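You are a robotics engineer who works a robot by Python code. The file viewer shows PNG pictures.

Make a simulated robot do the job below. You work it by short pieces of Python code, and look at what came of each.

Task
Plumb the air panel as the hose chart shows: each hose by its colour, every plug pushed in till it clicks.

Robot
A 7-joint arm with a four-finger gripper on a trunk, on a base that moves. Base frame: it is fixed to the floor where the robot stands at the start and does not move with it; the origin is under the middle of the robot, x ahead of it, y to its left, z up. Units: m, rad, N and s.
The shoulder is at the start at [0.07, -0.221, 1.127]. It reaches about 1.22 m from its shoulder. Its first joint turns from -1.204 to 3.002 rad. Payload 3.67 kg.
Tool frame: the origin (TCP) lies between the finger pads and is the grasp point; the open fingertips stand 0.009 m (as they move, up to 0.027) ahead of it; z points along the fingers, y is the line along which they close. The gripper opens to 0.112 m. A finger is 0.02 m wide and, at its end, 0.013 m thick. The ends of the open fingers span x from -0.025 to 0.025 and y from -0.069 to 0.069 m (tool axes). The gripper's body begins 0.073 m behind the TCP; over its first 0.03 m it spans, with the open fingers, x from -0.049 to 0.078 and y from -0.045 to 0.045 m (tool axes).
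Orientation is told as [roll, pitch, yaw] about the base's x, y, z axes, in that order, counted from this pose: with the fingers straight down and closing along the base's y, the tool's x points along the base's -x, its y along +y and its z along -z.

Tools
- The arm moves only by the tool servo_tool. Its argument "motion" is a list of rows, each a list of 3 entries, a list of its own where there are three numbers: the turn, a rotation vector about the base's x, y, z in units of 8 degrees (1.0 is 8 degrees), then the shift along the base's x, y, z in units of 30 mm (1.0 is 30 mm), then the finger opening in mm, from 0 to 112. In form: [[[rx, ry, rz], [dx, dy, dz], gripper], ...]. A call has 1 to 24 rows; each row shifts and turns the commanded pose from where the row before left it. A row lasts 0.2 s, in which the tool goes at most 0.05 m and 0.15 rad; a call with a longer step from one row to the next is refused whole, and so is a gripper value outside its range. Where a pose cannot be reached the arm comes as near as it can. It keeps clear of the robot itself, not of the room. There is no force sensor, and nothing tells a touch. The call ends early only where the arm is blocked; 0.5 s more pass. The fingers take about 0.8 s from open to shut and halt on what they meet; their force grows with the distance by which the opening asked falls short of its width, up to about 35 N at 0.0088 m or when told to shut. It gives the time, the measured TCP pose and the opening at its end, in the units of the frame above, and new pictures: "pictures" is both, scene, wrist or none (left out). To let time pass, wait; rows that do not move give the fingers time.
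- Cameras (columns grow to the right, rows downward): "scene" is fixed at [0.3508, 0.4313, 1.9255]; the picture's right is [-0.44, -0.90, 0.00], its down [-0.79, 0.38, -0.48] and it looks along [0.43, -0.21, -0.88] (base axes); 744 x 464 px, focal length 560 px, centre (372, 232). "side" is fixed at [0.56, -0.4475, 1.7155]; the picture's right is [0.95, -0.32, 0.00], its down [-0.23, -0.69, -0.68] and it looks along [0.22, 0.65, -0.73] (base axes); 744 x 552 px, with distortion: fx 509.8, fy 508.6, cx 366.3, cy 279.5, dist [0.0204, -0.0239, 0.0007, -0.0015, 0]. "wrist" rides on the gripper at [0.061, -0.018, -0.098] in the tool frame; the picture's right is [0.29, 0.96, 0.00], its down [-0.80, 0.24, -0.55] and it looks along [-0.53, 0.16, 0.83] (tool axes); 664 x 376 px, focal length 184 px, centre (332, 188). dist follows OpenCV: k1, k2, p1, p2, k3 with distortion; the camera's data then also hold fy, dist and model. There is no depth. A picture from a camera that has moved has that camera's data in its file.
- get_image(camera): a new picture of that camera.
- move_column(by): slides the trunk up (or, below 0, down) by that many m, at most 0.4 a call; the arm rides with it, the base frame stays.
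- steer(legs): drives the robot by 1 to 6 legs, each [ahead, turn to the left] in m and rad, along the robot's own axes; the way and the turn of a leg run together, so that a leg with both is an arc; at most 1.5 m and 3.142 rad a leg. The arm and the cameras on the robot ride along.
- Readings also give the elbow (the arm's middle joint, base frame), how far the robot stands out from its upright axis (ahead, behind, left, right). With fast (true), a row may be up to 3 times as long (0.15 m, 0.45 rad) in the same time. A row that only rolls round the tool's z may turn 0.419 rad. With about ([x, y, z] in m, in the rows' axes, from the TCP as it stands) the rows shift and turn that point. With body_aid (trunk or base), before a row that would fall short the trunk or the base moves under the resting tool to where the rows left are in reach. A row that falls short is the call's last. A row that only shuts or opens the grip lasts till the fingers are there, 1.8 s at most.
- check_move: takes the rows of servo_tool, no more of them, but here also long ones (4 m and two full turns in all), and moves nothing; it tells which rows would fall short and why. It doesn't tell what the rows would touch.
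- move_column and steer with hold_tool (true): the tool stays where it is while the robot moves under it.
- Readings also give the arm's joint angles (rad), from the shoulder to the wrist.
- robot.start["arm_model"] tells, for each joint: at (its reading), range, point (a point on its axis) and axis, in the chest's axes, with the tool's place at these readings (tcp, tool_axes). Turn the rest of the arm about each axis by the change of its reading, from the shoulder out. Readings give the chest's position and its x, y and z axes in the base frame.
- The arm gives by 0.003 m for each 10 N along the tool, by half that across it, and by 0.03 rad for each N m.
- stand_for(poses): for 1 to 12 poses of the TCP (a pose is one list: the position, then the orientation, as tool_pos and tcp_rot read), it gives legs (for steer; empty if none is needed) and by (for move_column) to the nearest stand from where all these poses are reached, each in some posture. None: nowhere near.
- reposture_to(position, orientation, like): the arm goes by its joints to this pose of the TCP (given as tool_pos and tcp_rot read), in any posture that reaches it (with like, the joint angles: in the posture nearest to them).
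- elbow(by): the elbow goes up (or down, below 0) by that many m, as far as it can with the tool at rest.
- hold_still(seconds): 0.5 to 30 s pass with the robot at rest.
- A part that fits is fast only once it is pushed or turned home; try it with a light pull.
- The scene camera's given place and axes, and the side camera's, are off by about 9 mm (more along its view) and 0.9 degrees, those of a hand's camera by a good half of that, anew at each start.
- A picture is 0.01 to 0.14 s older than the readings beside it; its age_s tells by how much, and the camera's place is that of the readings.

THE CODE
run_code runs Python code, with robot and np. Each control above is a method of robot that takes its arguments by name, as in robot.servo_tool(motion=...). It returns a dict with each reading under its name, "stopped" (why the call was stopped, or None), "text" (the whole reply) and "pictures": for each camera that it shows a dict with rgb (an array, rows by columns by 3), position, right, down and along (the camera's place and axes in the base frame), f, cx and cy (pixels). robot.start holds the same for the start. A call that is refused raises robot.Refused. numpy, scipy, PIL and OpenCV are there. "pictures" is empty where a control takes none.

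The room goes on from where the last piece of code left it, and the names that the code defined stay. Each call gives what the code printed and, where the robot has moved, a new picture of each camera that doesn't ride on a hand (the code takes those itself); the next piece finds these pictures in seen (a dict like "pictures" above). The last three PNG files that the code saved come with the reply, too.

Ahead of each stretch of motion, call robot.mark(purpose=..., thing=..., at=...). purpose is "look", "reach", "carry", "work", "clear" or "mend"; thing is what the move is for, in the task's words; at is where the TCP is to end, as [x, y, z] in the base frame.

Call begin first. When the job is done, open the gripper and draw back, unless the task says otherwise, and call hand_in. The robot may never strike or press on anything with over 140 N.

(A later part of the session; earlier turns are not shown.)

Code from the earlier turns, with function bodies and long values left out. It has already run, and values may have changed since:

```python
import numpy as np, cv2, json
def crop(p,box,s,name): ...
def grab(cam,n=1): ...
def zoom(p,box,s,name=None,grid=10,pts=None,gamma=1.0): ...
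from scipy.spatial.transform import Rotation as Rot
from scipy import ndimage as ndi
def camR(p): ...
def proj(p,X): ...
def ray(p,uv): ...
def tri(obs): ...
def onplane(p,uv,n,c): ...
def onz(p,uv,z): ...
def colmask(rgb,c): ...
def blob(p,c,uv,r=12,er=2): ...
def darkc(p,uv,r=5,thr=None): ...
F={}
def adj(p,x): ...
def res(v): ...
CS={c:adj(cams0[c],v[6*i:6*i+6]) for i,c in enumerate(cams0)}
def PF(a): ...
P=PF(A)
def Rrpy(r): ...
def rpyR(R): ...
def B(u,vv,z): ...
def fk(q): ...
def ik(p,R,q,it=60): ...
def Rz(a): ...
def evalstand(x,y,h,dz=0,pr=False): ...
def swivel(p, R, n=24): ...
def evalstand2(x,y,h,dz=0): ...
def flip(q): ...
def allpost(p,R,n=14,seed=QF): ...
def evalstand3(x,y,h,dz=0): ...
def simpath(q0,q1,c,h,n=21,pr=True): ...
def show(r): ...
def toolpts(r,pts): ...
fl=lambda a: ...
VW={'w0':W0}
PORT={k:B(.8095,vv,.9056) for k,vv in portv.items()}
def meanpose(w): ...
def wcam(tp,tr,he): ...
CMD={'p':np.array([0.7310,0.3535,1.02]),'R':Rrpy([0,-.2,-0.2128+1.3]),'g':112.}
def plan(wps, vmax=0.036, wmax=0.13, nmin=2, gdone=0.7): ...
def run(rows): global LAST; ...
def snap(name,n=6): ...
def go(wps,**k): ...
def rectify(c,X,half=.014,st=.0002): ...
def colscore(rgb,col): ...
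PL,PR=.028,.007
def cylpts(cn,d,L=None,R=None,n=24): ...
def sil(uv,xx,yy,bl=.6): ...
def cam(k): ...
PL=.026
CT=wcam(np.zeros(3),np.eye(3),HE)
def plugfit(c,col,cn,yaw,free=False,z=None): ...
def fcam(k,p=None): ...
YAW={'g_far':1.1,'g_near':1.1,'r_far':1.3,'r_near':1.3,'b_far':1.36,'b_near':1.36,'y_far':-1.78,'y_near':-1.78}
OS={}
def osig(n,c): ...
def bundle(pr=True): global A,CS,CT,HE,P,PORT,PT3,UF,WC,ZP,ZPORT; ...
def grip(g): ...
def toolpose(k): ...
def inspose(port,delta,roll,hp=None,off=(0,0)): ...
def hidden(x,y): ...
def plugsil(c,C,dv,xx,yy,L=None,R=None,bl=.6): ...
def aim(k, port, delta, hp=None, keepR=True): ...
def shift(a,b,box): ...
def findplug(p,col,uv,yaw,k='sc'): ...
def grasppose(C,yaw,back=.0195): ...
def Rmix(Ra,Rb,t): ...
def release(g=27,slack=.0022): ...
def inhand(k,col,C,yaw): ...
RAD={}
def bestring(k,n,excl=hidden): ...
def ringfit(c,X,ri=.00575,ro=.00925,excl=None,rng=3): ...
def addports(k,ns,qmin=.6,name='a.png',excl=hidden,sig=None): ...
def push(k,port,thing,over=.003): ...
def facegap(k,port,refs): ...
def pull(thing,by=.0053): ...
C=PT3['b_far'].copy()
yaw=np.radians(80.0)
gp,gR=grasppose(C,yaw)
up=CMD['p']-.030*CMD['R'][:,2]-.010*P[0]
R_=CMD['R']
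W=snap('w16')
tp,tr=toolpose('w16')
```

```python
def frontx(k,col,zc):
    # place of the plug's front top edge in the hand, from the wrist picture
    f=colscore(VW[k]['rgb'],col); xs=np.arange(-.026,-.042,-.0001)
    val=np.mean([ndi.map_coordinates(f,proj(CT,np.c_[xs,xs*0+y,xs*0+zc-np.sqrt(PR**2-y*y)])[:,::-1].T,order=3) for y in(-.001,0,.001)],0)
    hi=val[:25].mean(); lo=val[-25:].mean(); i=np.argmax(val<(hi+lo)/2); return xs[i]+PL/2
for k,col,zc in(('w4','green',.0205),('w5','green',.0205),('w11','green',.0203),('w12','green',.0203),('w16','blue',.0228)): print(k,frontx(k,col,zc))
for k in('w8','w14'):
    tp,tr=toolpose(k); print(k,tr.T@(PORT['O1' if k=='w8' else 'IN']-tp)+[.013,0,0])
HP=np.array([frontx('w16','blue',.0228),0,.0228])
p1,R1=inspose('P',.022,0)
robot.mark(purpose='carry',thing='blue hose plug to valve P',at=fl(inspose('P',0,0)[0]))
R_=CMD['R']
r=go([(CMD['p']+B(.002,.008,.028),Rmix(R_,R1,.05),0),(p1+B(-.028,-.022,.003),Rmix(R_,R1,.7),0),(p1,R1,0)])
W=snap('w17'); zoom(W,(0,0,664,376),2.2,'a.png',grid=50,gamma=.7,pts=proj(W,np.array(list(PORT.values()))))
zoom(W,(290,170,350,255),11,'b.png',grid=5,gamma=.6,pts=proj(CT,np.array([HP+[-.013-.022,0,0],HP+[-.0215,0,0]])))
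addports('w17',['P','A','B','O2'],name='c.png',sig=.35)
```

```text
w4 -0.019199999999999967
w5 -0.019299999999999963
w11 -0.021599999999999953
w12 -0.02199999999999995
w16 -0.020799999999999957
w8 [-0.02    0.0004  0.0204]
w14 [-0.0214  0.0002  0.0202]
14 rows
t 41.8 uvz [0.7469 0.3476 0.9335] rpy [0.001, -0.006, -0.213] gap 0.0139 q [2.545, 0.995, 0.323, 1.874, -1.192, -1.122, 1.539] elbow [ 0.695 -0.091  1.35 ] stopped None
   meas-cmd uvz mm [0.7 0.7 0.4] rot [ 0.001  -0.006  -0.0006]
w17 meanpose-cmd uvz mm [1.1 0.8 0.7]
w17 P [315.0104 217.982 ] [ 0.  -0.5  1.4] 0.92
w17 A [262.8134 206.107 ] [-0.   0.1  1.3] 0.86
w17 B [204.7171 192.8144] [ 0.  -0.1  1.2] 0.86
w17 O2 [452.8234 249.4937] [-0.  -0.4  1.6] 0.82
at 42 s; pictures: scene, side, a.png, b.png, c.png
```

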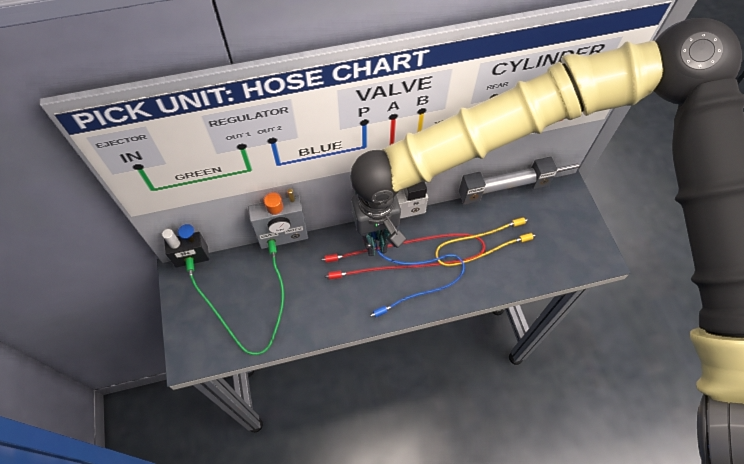

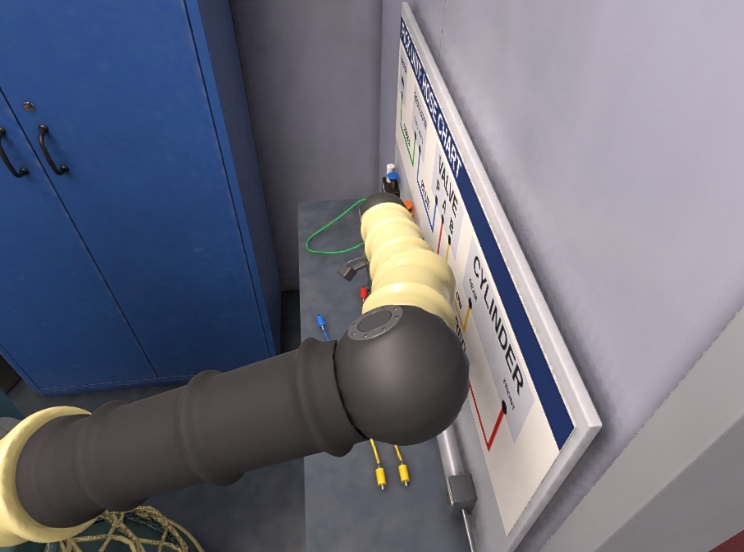

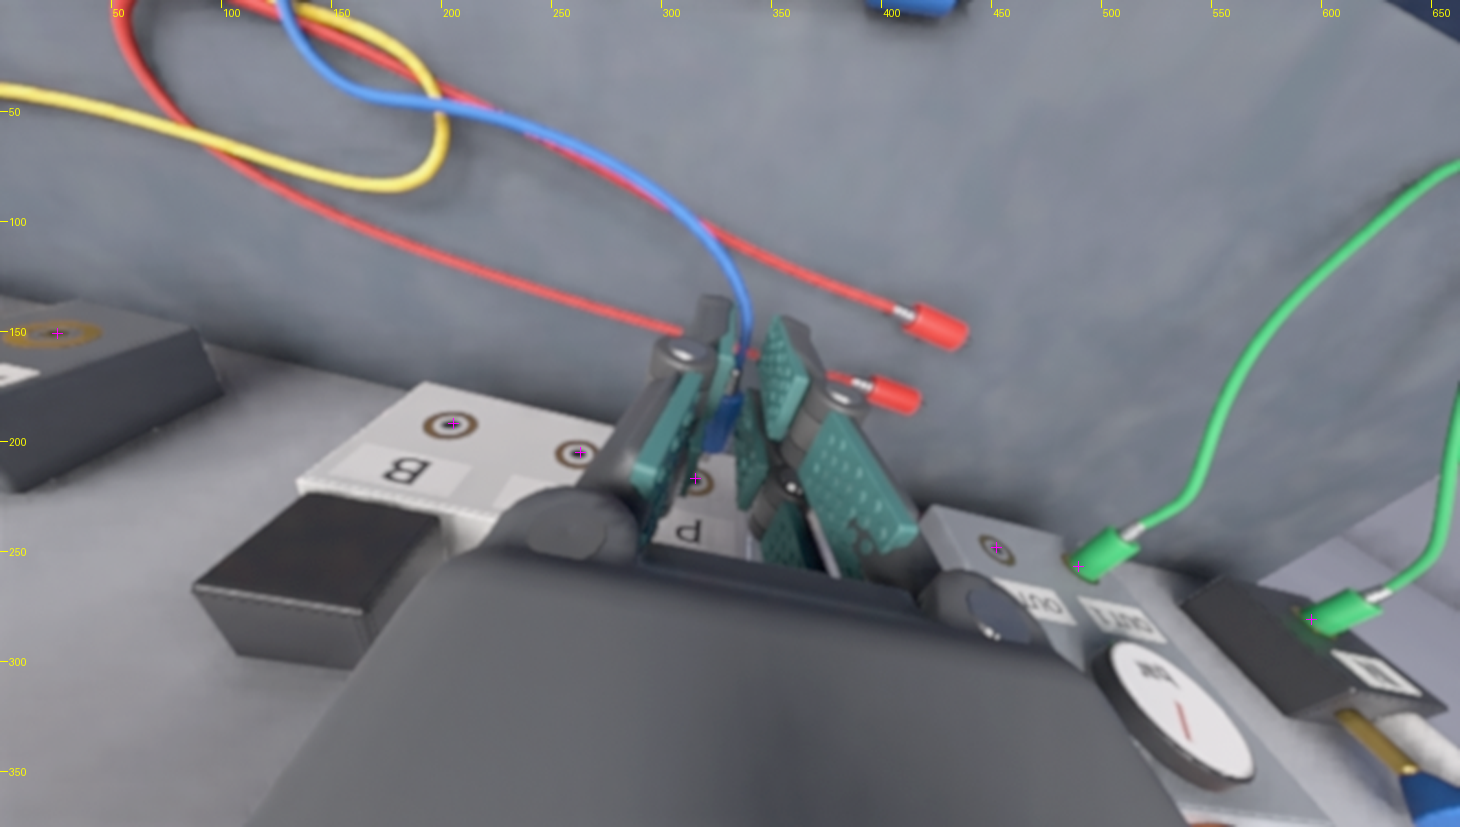

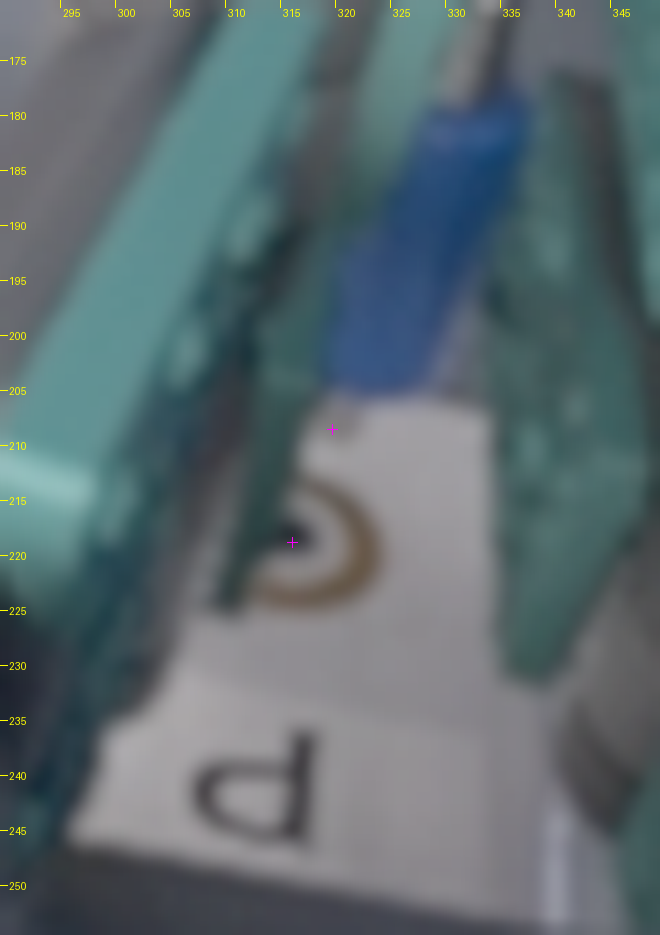

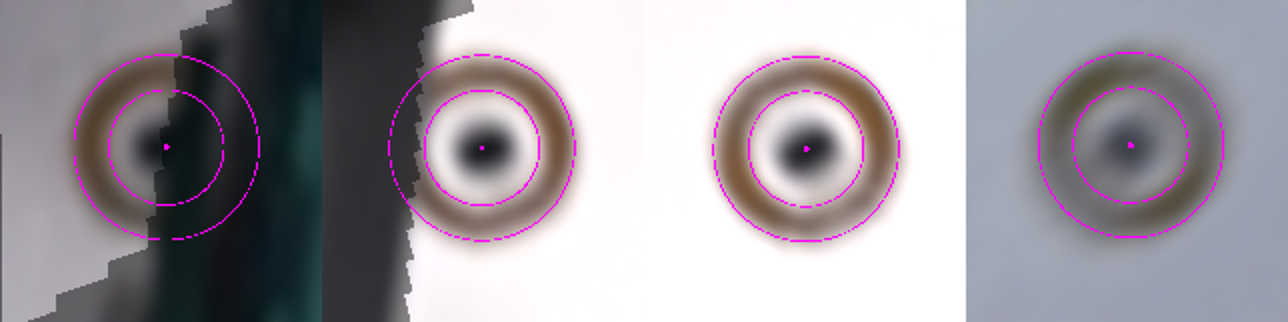

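```python
RAD['REAR']=RAD['FRONT']=RAD['IN']
addports('w17',['REAR'],name=None,sig=.5)
bundle(False)
tp,tr=toolpose('w16'); zc=(tr.T@(PT3['b_far']-tp))[2]
HP=np.array([frontx('w17','blue',zc),0,zc]); print(HP)
r=push('w17','P','blue hose plug into valve P')
W=snap('w18'); facegap('w18','P',['A','B','O2']); print('plug x',frontx('w18','blue',zc))
zoom(W,(290,170,350,255),11,'b.png',grid=5,gamma=.6,pts=proj(CT,np.array([HP+[-.013,0,0]])))
```

```text
w17 REAR [ 23.8841 151.4407] [-0.  -0.2  0.9] 0.75
[-0.0197  0.      0.0226]
need [10.6 -1.1 -0.2]
t 43.3 uvz [0.769  0.3453 0.9338] rpy [0.002, 0.009, -0.207] gap 0.0139 q [2.531, 1.012, 0.332, 1.824, -1.176, -1.141, 1.48] elbow [ 0.699 -0.093  1.34 ] stopped None
   meas-cmd uvz mm [-2.4 -0.2  0.9] rot [0.002  0.009  0.0054]
w18 meanpose-cmd uvz mm [-2.3 -0.5  0.7]
w18 port - plug front (mm) [0.43 0.1  0.04] pose-cmd [-2.33  0.27  0.24]
plug x -0.020299999999999957
at 43 s; pictures: scene, side, b.png
```

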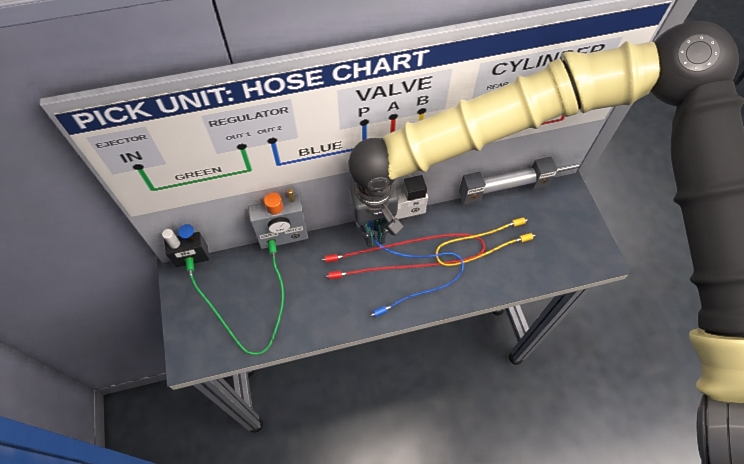

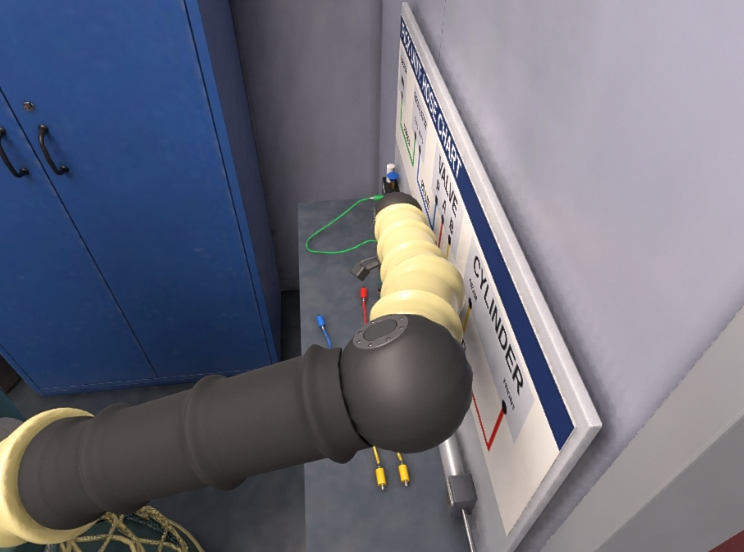

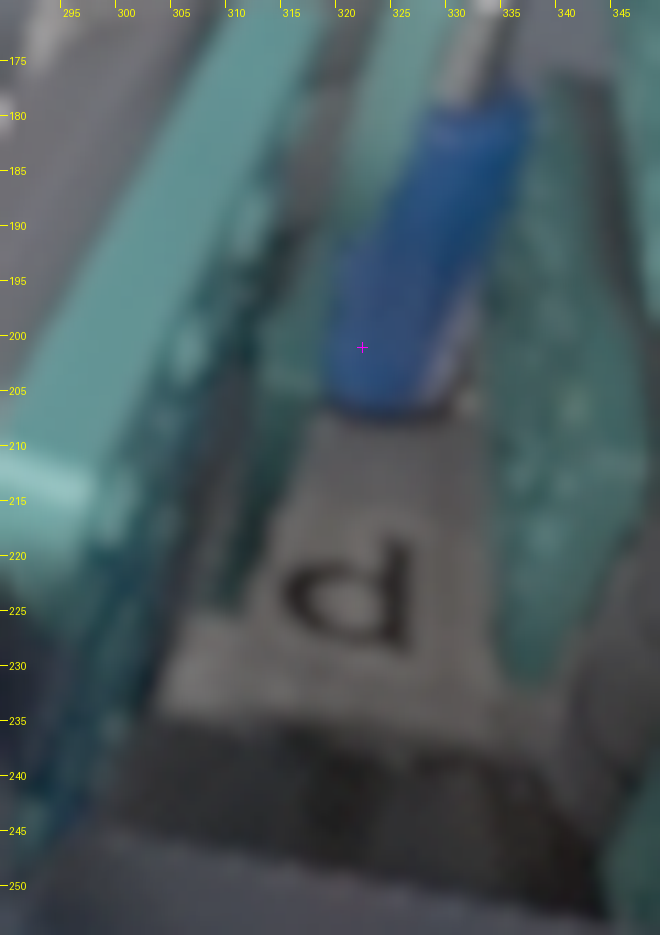

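```python
r=pull('blue hose plug in P',.0056)
W=snap('w19'); facegap('w19','P',['A','B','O2'])
print('label',shift(VW['w18'],VW['w19'],(314,214,331,232)),'plug',shift(VW['w18'],VW['w19'],(324,174,340,190)))
SCn=grab('scene',6); SDn=grab('side',6)
C,yaw,uv=findplug(SCn,'blue',(380,312),1.6); C2,yaw2,uv2=findplug(SDn,'blue',(321,320),1.6,'sd')
zoom(SCn,(310,205,550,330),6,'c.png',gamma=.7,pts=[uv])
```

```text
t 43.8 uvz [0.7688 0.3455 0.9335] rpy [0.002, 0.001, -0.208] gap 0.0139 q [2.534, 1.007, 0.326, 1.831, -1.185, -1.134, 1.491] elbow [ 0.699 -0.091  1.346] stopped None
   meas-cmd uvz mm [ 3.  -0.1  0.6] rot [0.002  0.001  0.0044]
w19 meanpose-cmd uvz mm [ 3.4 -0.4  0. ]
w19 port - plug front (mm) [0.33 0.08 0.06] pose-cmd [ 3.19  0.14 -0.13]
label (array([-0.0946,  0.2062]), np.float64(0.9915944459234906)) plug (array([ 0.0169, -0.3011]), np.float64(0.9953616477326123))
blue at [0.6212 0.3685 0.8569] yaw 88.2
blue at [0.6217 0.368  0.8569] yaw 90.7
at 44 s; pictures: scene, side, c.png
```

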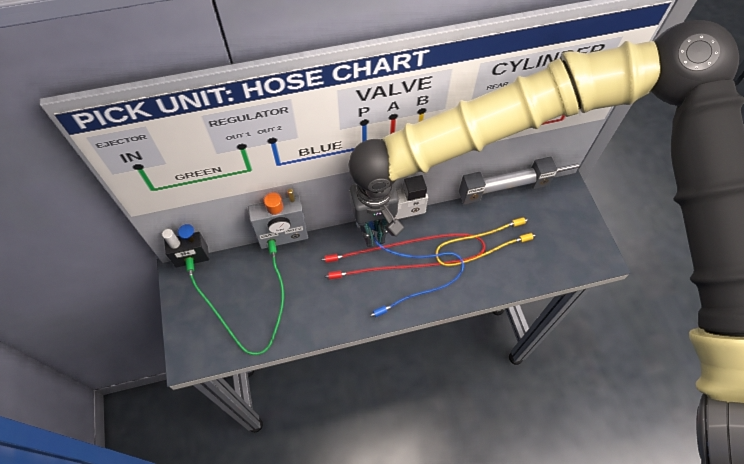

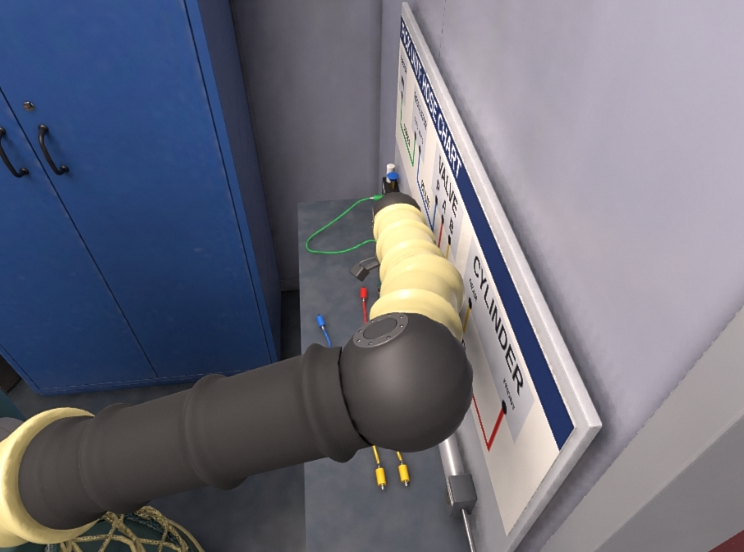

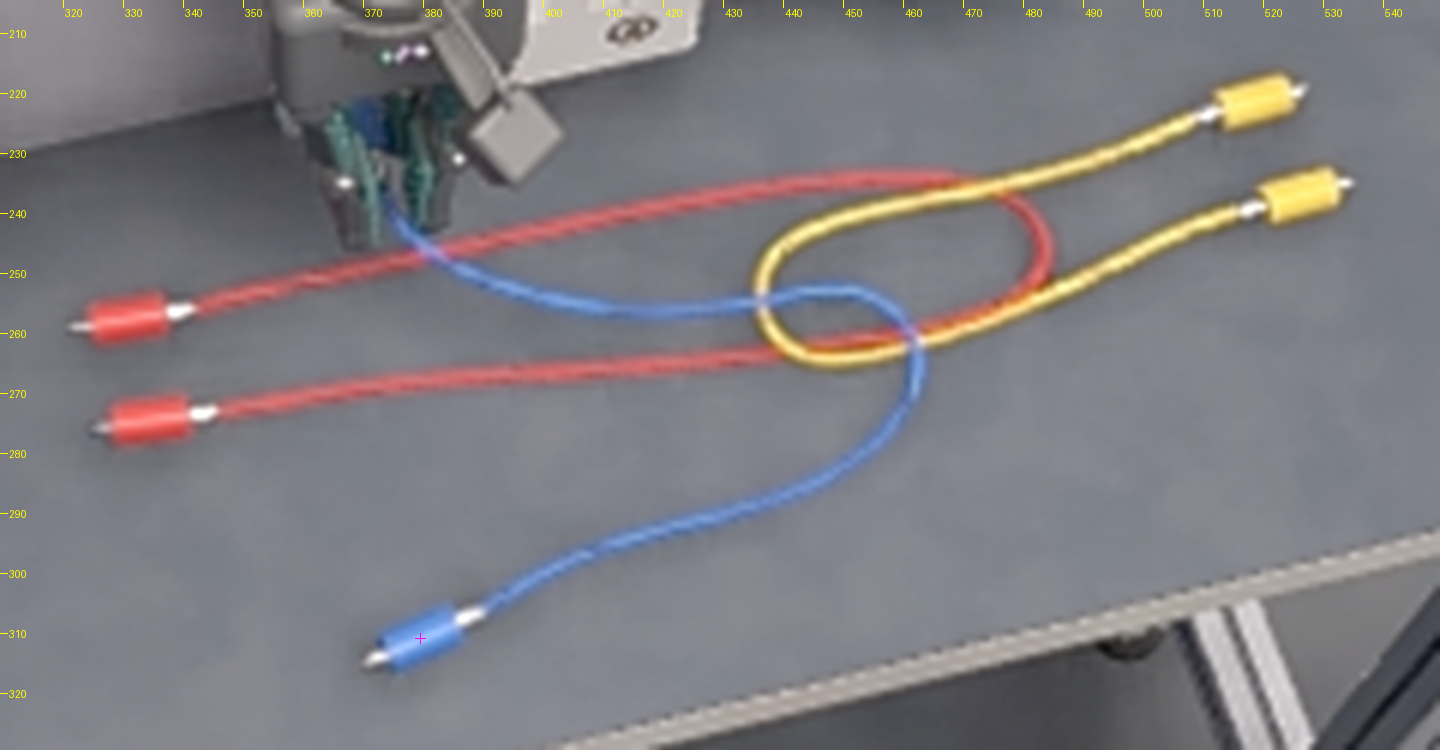

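```python
a=onz(CS['sc'],(370,314.6),ZP);b=onz(CS['sc'],(390,306.2),ZP); print(np.degrees(np.arctan2(*(a-b)[[1,0]])))
C=(C+C2)/2; yaw=np.radians(89.5)
gp,gR=grasppose(C,yaw); gp[2]=0.8772
up=CMD['p']-.028*CMD['R'][:,2]-.010*P[0]
robot.mark(purpose='clear',thing='blue hose plug in P',at=fl(up))
release(slack=.003)
robot.mark(purpose='reach',thing='other blue hose plug',at=fl(gp))
R_=CMD['R']
r=go([(up,R_,30),(B(.67,.35,.96),Rmix(R_,gR,.5),32),(gp+[0,0,.028],Rmix(R_,gR,.96),32),(gp,gR,32)],vmax=.044,wmax=.14)
W=snap('w20'); zoom(W,(0,0,664,376),2.2,'a.png',grid=50,gamma=.8,pts=proj(W,np.array(list(PORT.values())+[C])))
h=inhand('w20','blue',C,yaw)
```

```text
87.48702815210225
t 44.5 uvz [0.7698 0.3467 0.9328] rpy [0.003, 0.001, -0.216] gap 0.0268 q [2.534, 1.007, 0.325, 1.827, -1.183, -1.134, 1.494] elbow [ 0.698 -0.089  1.344] stopped None
   meas-cmd uvz mm [ 1.   1.  -0.1] rot [ 0.003   0.001  -0.0036]
19 rows
t 48.6 uvz [0.6268 0.3519 0.8772] rpy [-0.001, 0.001, 1.564] gap 0.0315 q [2.388, 1.026, 0.489, 2.094, -1.377, -1.098, 0.086] elbow [ 0.715 -0.071  1.313] stopped None
   meas-cmd uvz mm [1.4 2.7 0. ] rot [-0.0008 -0.0012  0.0019]
w20 meanpose-cmd uvz mm [ 1.1  1.4 -0.2]
plug in tool [-19.6   1.2  20. ] yaw off -1.3
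at 49 s; pictures: scene, side, a.png
```

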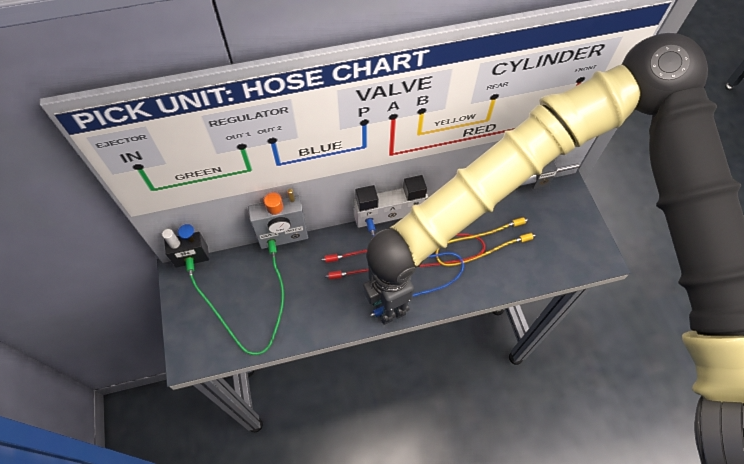

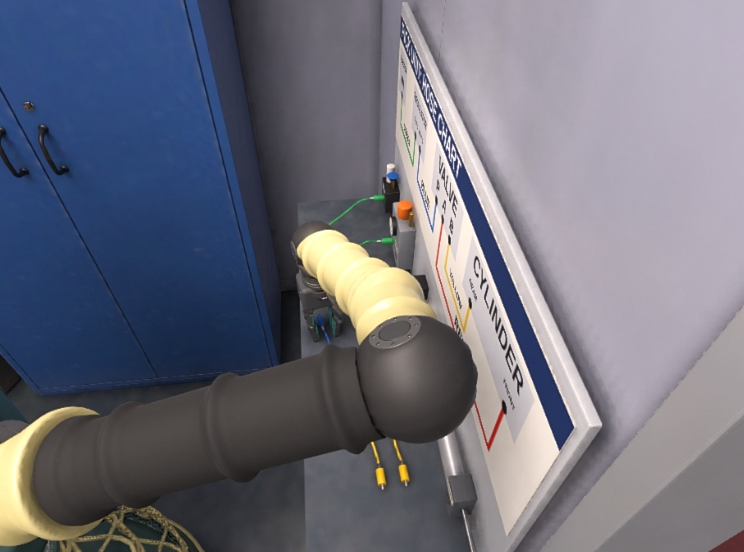

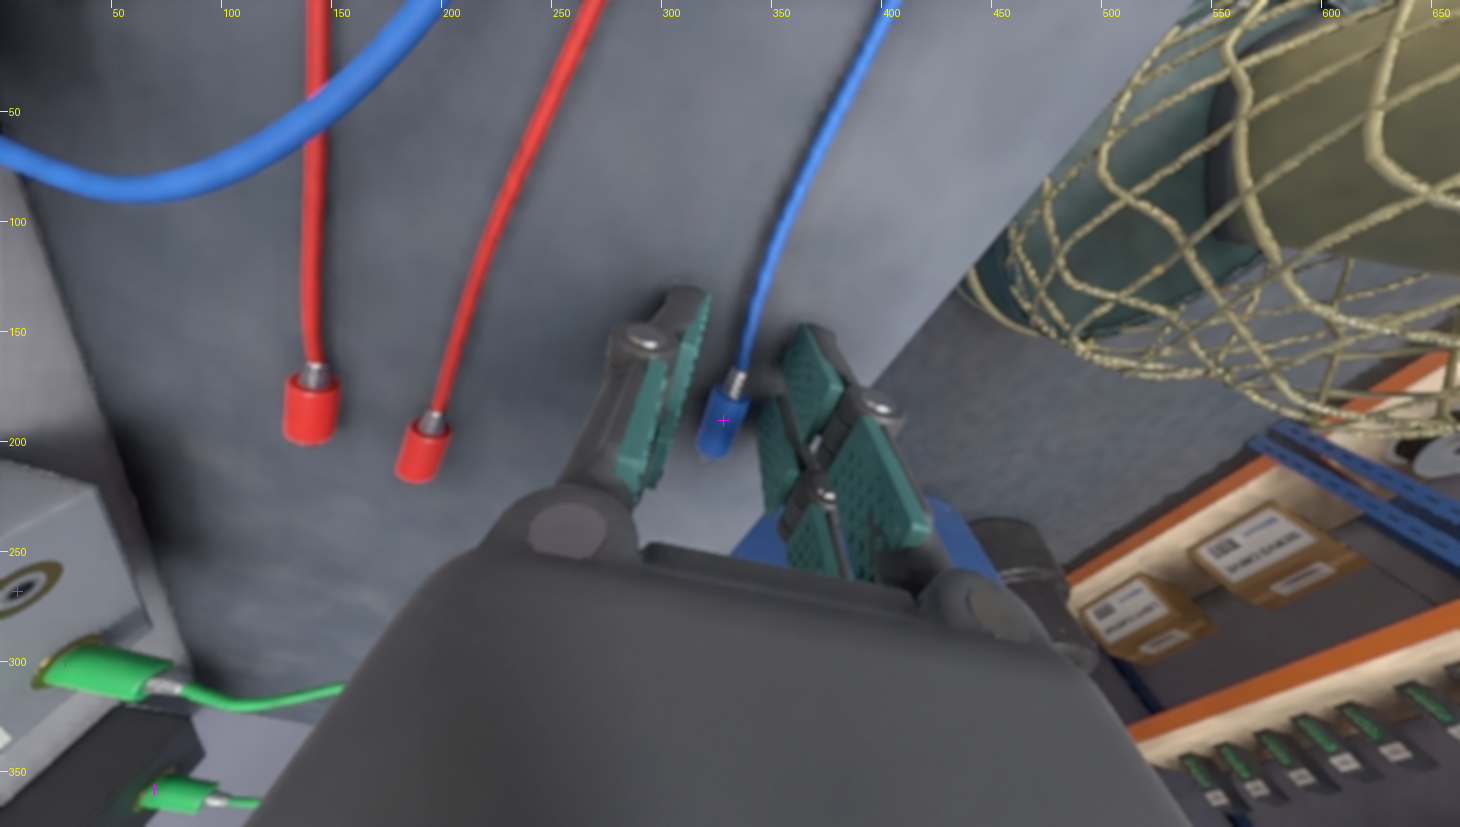

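```python
addports('w20',['O2'],name=None,sig=.4)
for n in('r_far',): F[n]['w20']=plugfit(cam('w20'),'red',PT3[n],1.29)[2]; OS[(n,'w20')]=.6
r=grip(0); W=snap('w21'); addports('w21',['O2'],name=None,sig=.4); bundle(False)
zc=np.mean([toolpose(k)[0][2] for k in('w20','w21')])-ZP
HP=np.array([frontx('w21','blue',zc),0,zc]); print(HP)
ROLL=np.radians(35)
p1,R1=inspose('O2',.022,ROLL)
robot.mark(purpose='carry',thing='blue hose plug to regulator OUT 2',at=fl(inspose('O2',0,ROLL)[0]))
R_=CMD['R']
r=go([(CMD['p']+B(.003,.025,.033),Rmix(R_,R1,.1),0),(B(.665,.46,.932),Rmix(R_,R1,.58),0),(p1+B(-.025,-.002,.001),Rmix(R_,R1,.93),0),(p1,R1,0)],wmax=.14)
W=snap('w22'); zoom(W,(0,0,664,376),2.2,'a.png',grid=50,gamma=.7,pts=proj(W,np.array(list(PORT.values()))))
zoom(W,(290,170,350,255),11,'b.png',grid=5,gamma=.6,pts=proj(CT,np.array([HP+[-.013-.022,0,0],HP+[-.0215,0,0]])))
addports('w22',['O2'],name='c.png',sig=.35)
```

```text
w20 O2 [  8.6092 268.1681] [ 0.   0.5 -0.4] 0.93
t 49.3 uvz [0.6264 0.3495 0.8763] rpy [-0.001, 0.0, 1.566] gap 0.0142 q [2.388, 1.028, 0.489, 2.096, -1.379, -1.096, 0.087] elbow [ 0.715 -0.071  1.313] stopped None
   meas-cmd uvz mm [ 1.   0.4 -0.9] rot [ 0.0002 -0.001   0.0039]
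w21 meanpose-cmd uvz mm [ 1.4  1.1 -0.6]
w21 O2 [  6.6179 268.2672] [-0.  -1.   0.6] 0.93
[-0.0188  0.      0.0196]
15 rows
t 52.8 uvz [0.748  0.4902 0.9255] rpy [0.614, 0.004, -0.213] gap 0.0142 q [2.388, 1.028, 0.433, 1.847, -1.271, -0.492, 1.576] elbow [ 0.715 -0.073  1.31 ] stopped None
   meas-cmd uvz mm [-0.2  0.2 -0.6] rot [ 0.0031  0.004  -0.0008]
w22 meanpose-cmd uvz mm [ 0.1 -1.  -1.3]
w22 O2 [317.844  221.1675] [ 0.  -0.2  0.2] 0.94
at 53 s; pictures: scene, side, a.png, b.png, c.png
```

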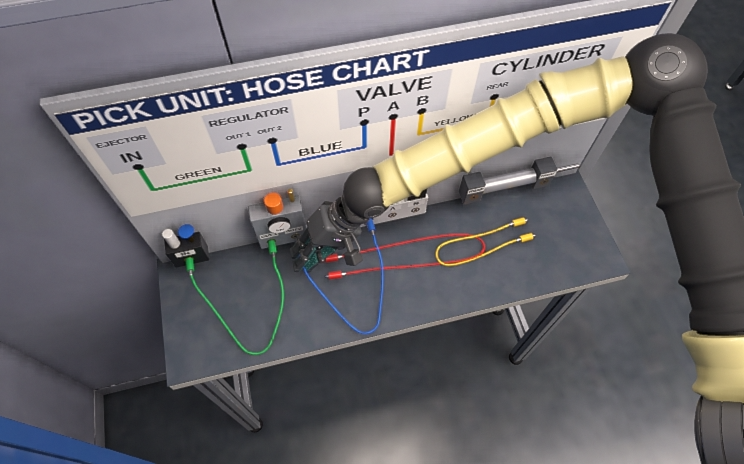

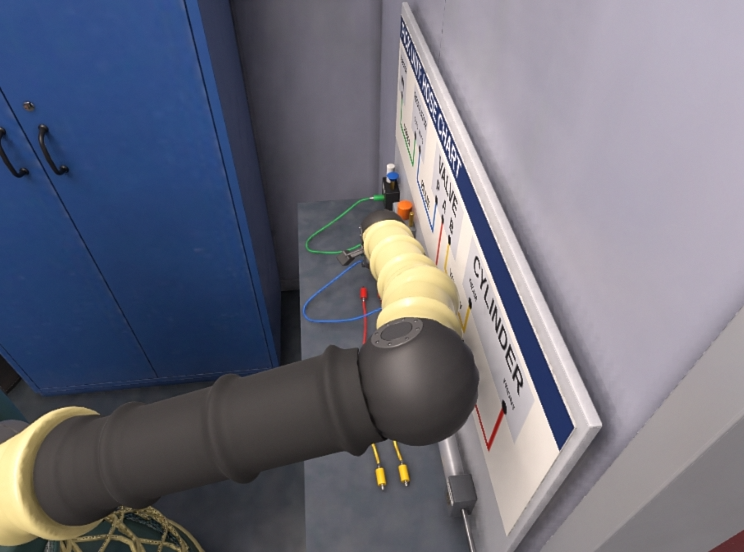

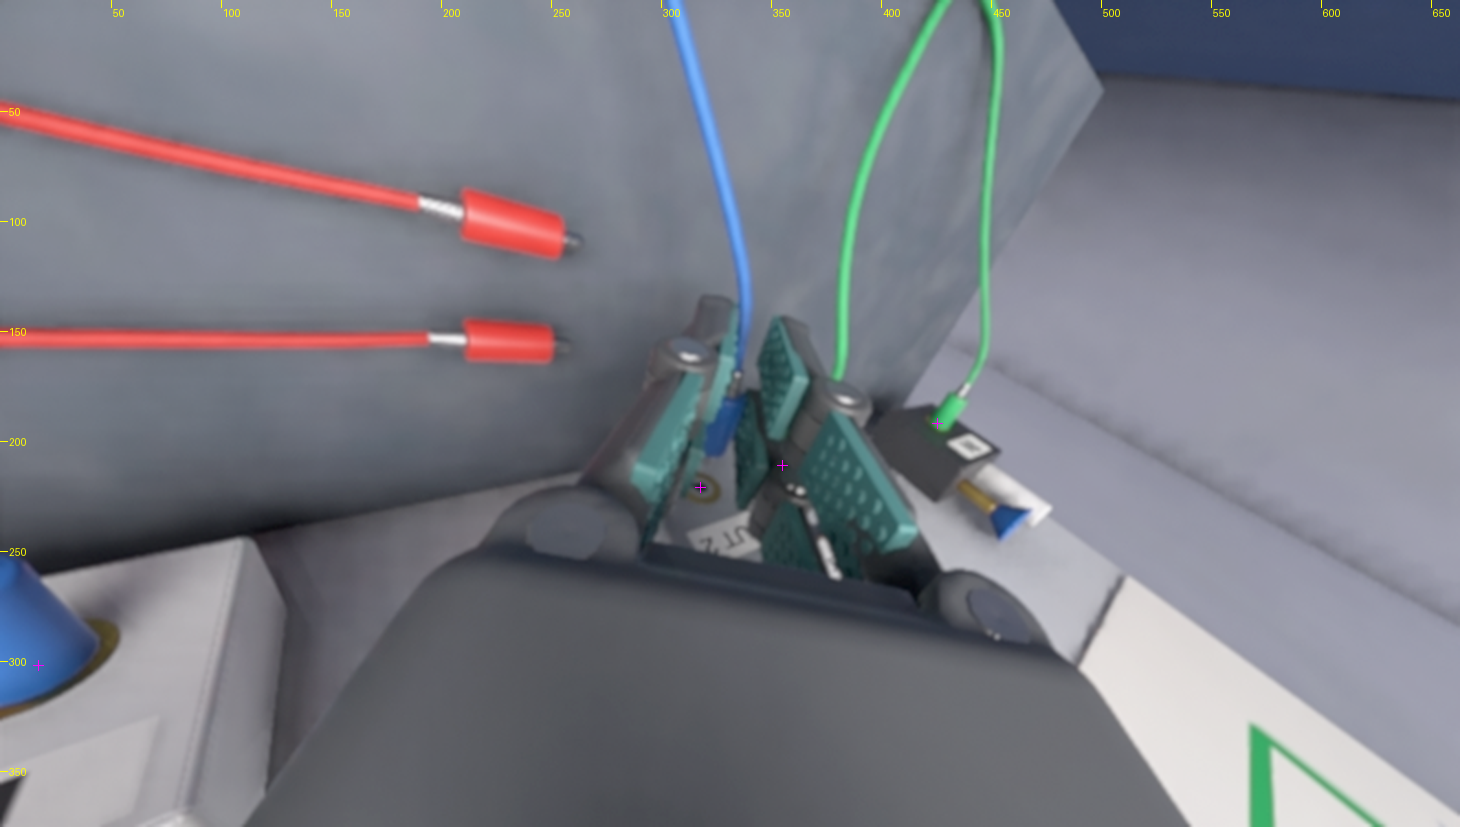

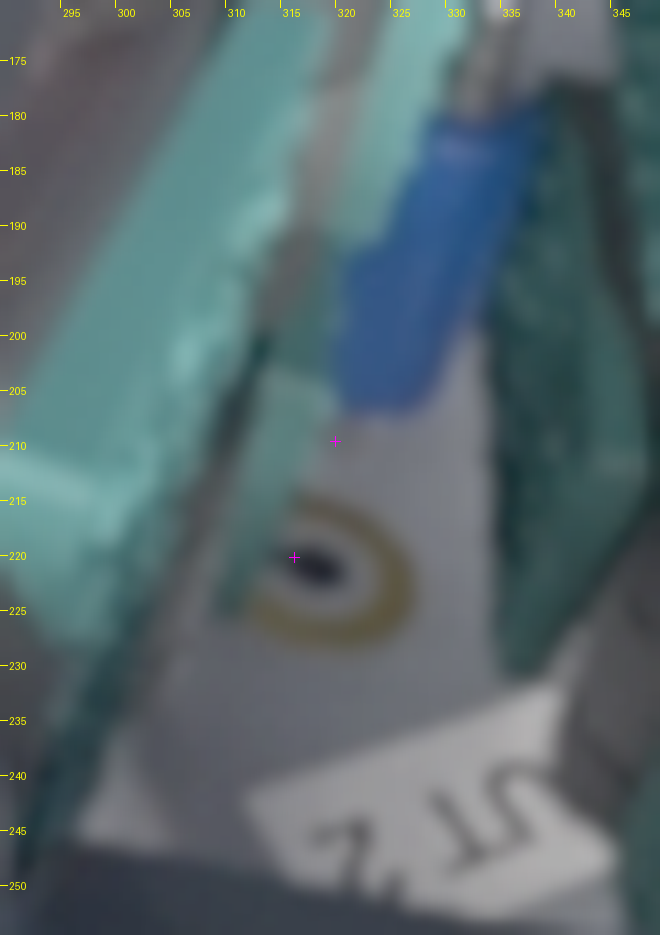

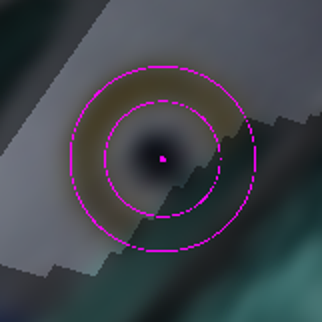

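```python
for n in('r_far',): F[n]['w22']=plugfit(cam('w22'),'red',PT3[n],1.29)[2]
OS[('pO2','w22')]=.25
bundle(False)
zc=np.mean([toolpose(k)[0][2] for k in('w20','w21')])-ZP
HP=np.array([frontx('w22','blue',zc),.0003,zc]); print(HP)
r=push('w22','O2','blue hose plug into regulator OUT 2')
W=snap('w23'); F['r_far']['w23']=plugfit(cam('w23'),'red',PT3['r_far'],1.29)[2]; bundle(False); facegap('w23','O2',[]); print('plug x',frontx('w23','blue',zc))
zoom(W,(290,170,350,255),11,'b.png',grid=5,gamma=.6,pts=proj(CT,np.array([HP+[-.013,0,0]])))
```

```text
[-0.0186  0.0003  0.0196]
need [10.7  0.6  1.2]
t 54.1 uvz [0.769  0.4909 0.9276] rpy [0.607, 0.011, -0.207] gap 0.0137 q [2.358, 1.045, 0.471, 1.791, -1.196, -0.532, 1.475] elbow [ 0.717 -0.077  1.299] stopped None
   meas-cmd uvz mm [-4.5  0.3  0.2] rot [-0.0039  0.011   0.0053]
w23 meanpose-cmd uvz mm [-3.6 -0.6  0. ]
w23 port - plug front (mm) [ 0.79 -0.23 -0.93] pose-cmd [-3.57 -0.78 -0.  ]
plug x -0.01809999999999997
at 54 s; pictures: scene, side, b.png
```

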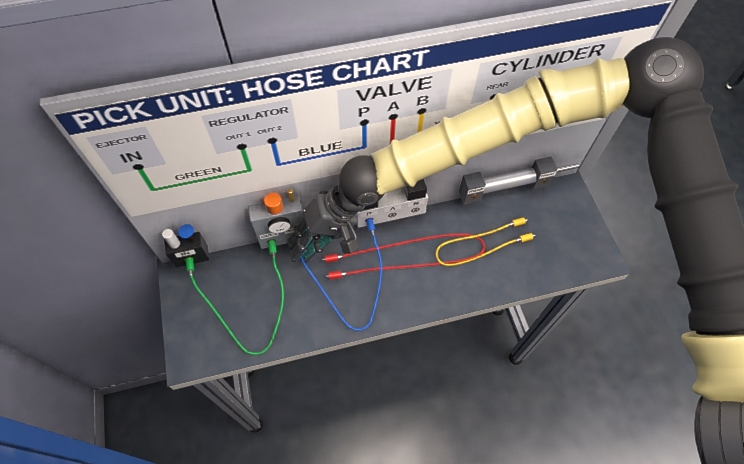

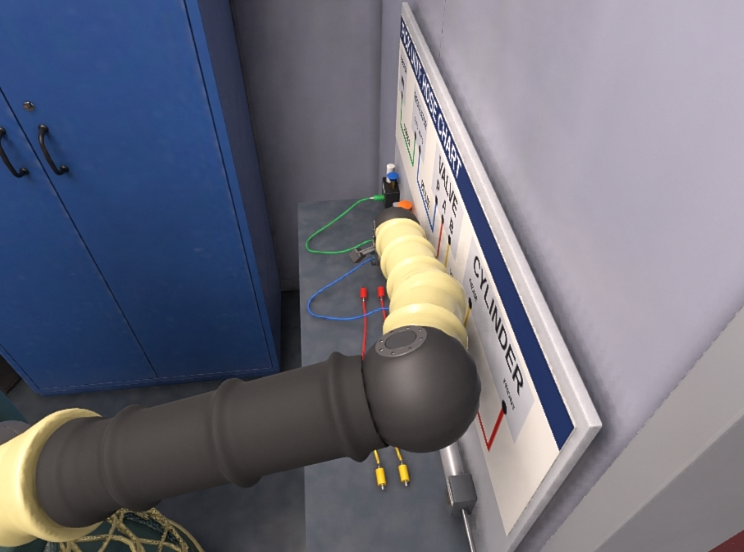

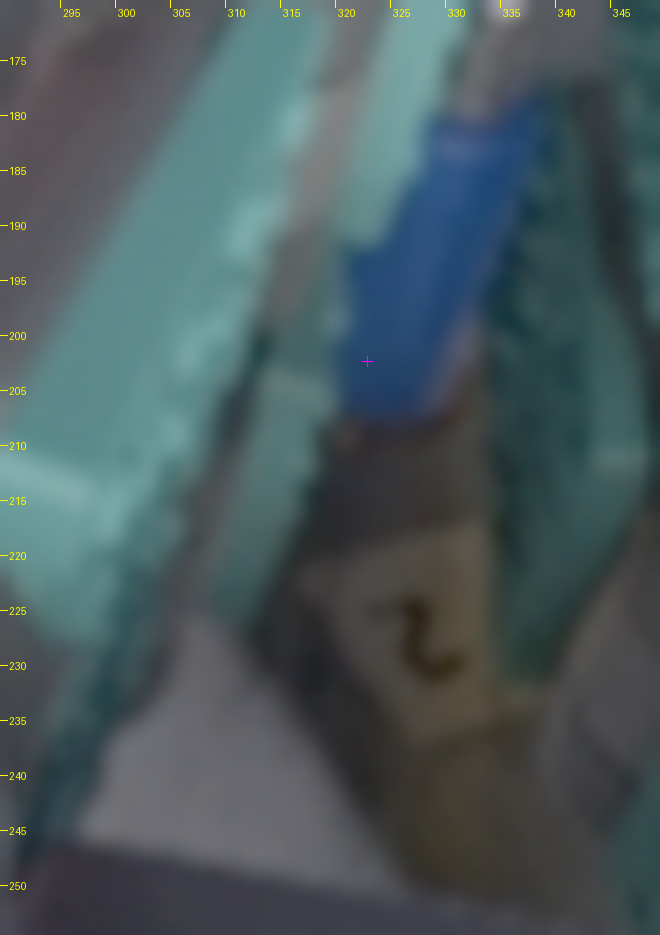

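```python
r=pull('blue hose plug in OUT 2',.006)
W=snap('w24'); F['r_far']['w24']=plugfit(cam('w24'),'red',PT3['r_far'],1.29)[2]; bundle(False); facegap('w24','O2',[])
print('label',shift(VW['w23'],VW['w24'],(319,216,333,238)),'plug',shift(VW['w23'],VW['w24'],(324,174,340,190)))
SCn=grab('scene',6); SDn=grab('side',6)
YP={}
for n in('y_far','y_near'): 
    C,y,uv=findplug(SCn,'yellow',F[n]['sc'],YAW[n]); C2,y2,uv2=findplug(SDn,'yellow',F[n]['sd'],YAW[n],'sd'); YP[n]=((C+C2)/2,(y+y2)/2)
zoom(SCn,(310,185,570,340),5.5,'c.png',gamma=.7)
```

```text
t 54.7 uvz [0.7689 0.4911 0.9272] rpy [0.611, 0.005, -0.213] gap 0.0137 q [2.367, 1.038, 0.457, 1.798, -1.213, -0.518, 1.497] elbow [ 0.718 -0.076  1.306] stopped None
   meas-cmd uvz mm [ 1.4  0.5 -0.2] rot [ 0.0001  0.005  -0.0008]
w24 meanpose-cmd uvz mm [ 2.1 -0.6 -0.6]
w24 port - plug front (mm) [ 0.7  -0.17 -0.62] pose-cmd [ 2.36 -0.7  -0.54]
label (array([0.0419, 0.2623]), np.float64(0.9928175400632613)) plug (array([0.0075, 0.0414]), np.float64(0.9994016614204884))
yellow at [0.7461 0.0232 0.8573] yaw -100.7
yellow at [0.747  0.0227 0.8573] yaw -98.7
yellow at [0.7061 0.0216 0.8573] yaw -100.4
yellow at [0.7072 0.0211 0.8573] yaw -99.8
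at 55 s; pictures: scene, side, c.png
```

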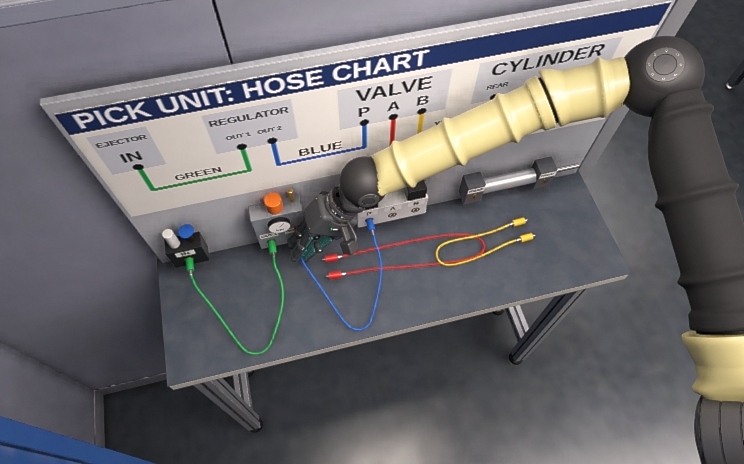

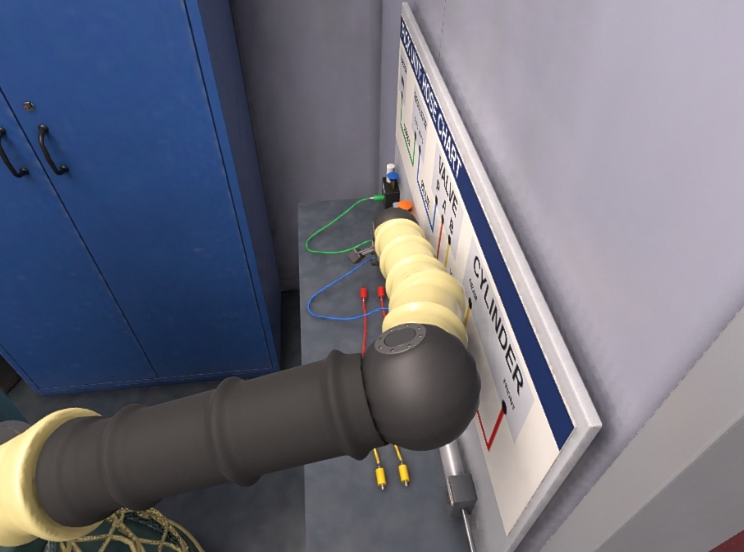

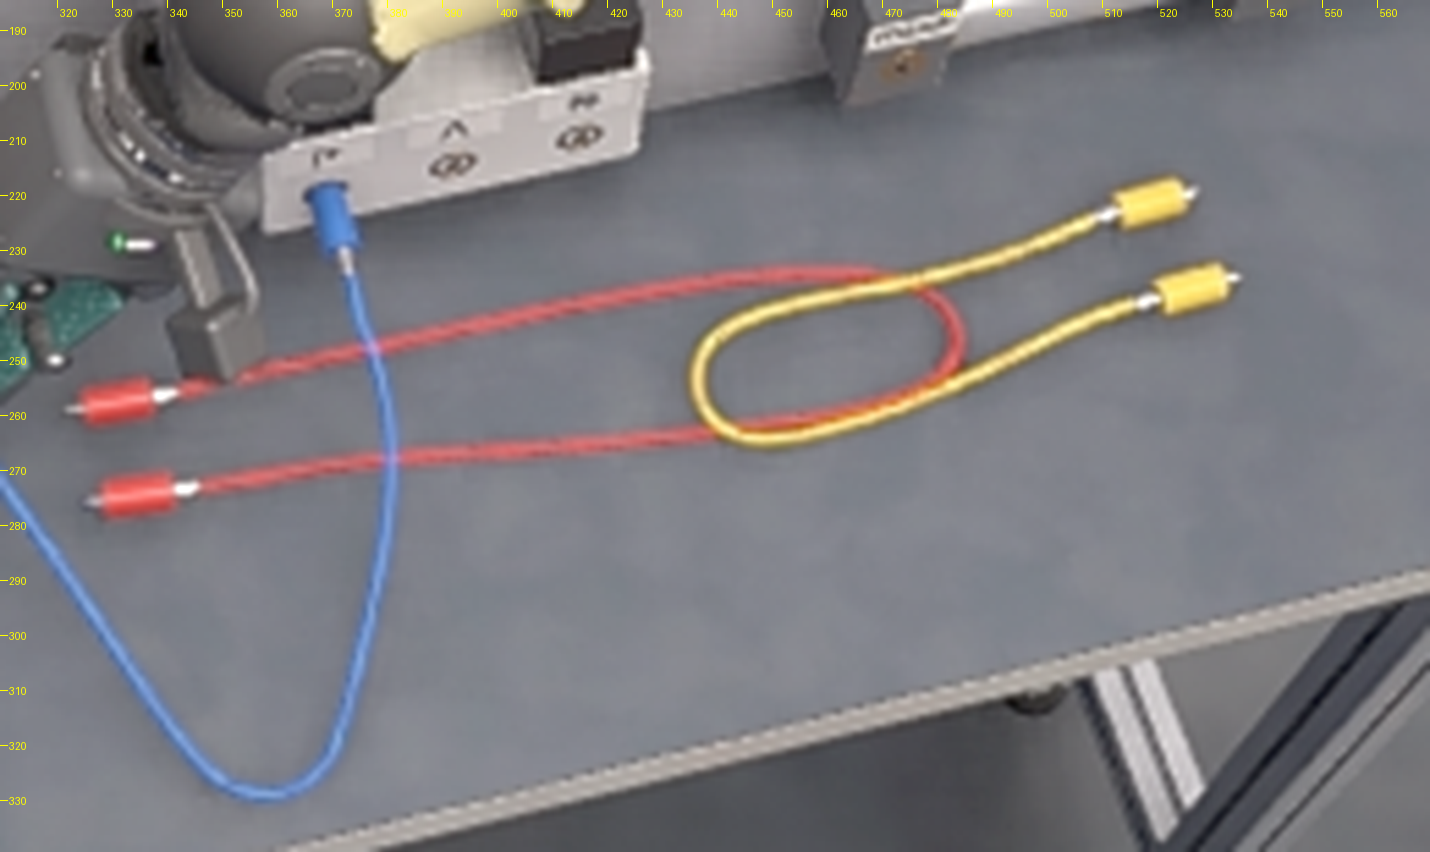

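```python
C,yaw=YP['y_far']
gp,gR=grasppose(C,yaw); gp[2]=0.8772
up=CMD['p']-.030*CMD['R'][:,2]-.012*P[0]
R_=CMD['R']
wps=[(up,R_,30),(B(.73,.36,.985),Rmix(R_,gR,.3),32),(B(.735,.11,.955),Rmix(R_,gR,.88),32),(gp+[0,0,.028],gR,32),(gp,gR,32)]
rows=plan(wps,vmax=.044,wmax=.14); print(len(rows),robot.check_move(motion=rows)['text'])
```

```text
18 every row is in reach
at 55 s; pictures: scene, side
```

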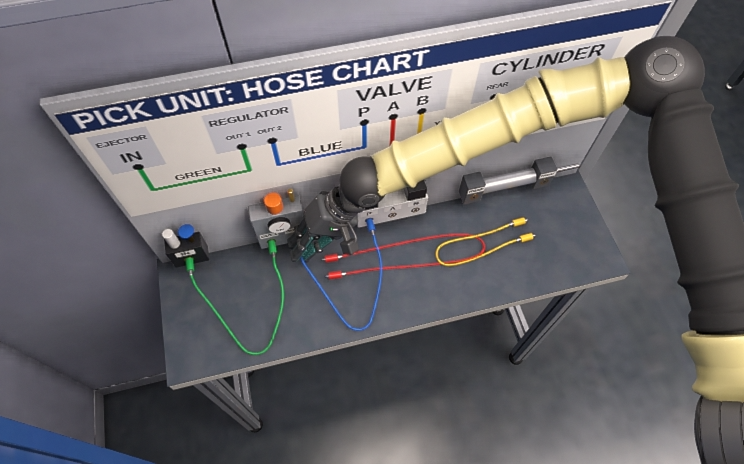

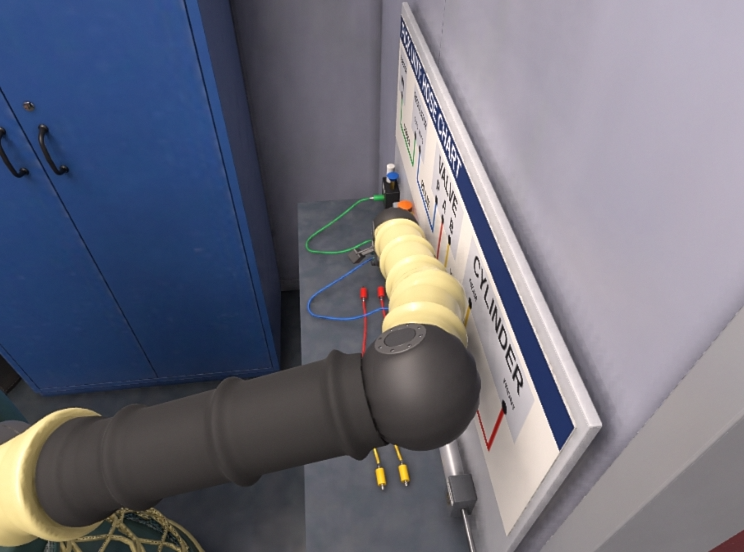

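```python
robot.mark(purpose='clear',thing='blue hose plug in OUT 2',at=fl(up))
release(slack=.0025)
robot.mark(purpose='reach',thing='yellow hose plug',at=fl(gp))
r=go(wps,vmax=.044,wmax=.14)
W=snap('w25'); zoom(W,(0,0,664,376),2.2,'a.png',grid=50,gamma=.8,pts=proj(W,np.array([PORT['REAR'],PORT['FRONT'],C])))
h=inhand('w25','yellow',C,yaw)
```

```text
t 55.4 uvz [0.7707 0.4916 0.9278] rpy [0.611, 0.005, -0.213] gap 0.0269 q [2.365, 1.038, 0.461, 1.791, -1.206, -0.522, 1.491] elbow [ 0.72  -0.07   1.303] stopped None
   meas-cmd uvz mm [0.6 1.1 0.4] rot [ 0.0001  0.005  -0.0008]
19 rows
t 60.1 uvz [0.7442 0.0444 0.8769] rpy [0.0, -0.002, -1.739] gap 0.0313 q [2.231, 1.983, 1.044, 2.185, -1.726, -1.785, 2.84] elbow [ 0.591 -0.399  1.003] stopped None
   meas-cmd uvz mm [-1.5  2.  -0.3] rot [-0.002  -0.0001  0.0017]
w25 meanpose-cmd uvz mm [-1.3  1.4 -0.1]
plug in tool [-20.5  -0.   19.8] yaw off -0.3
at 60 s; pictures: scene, side, a.png
```

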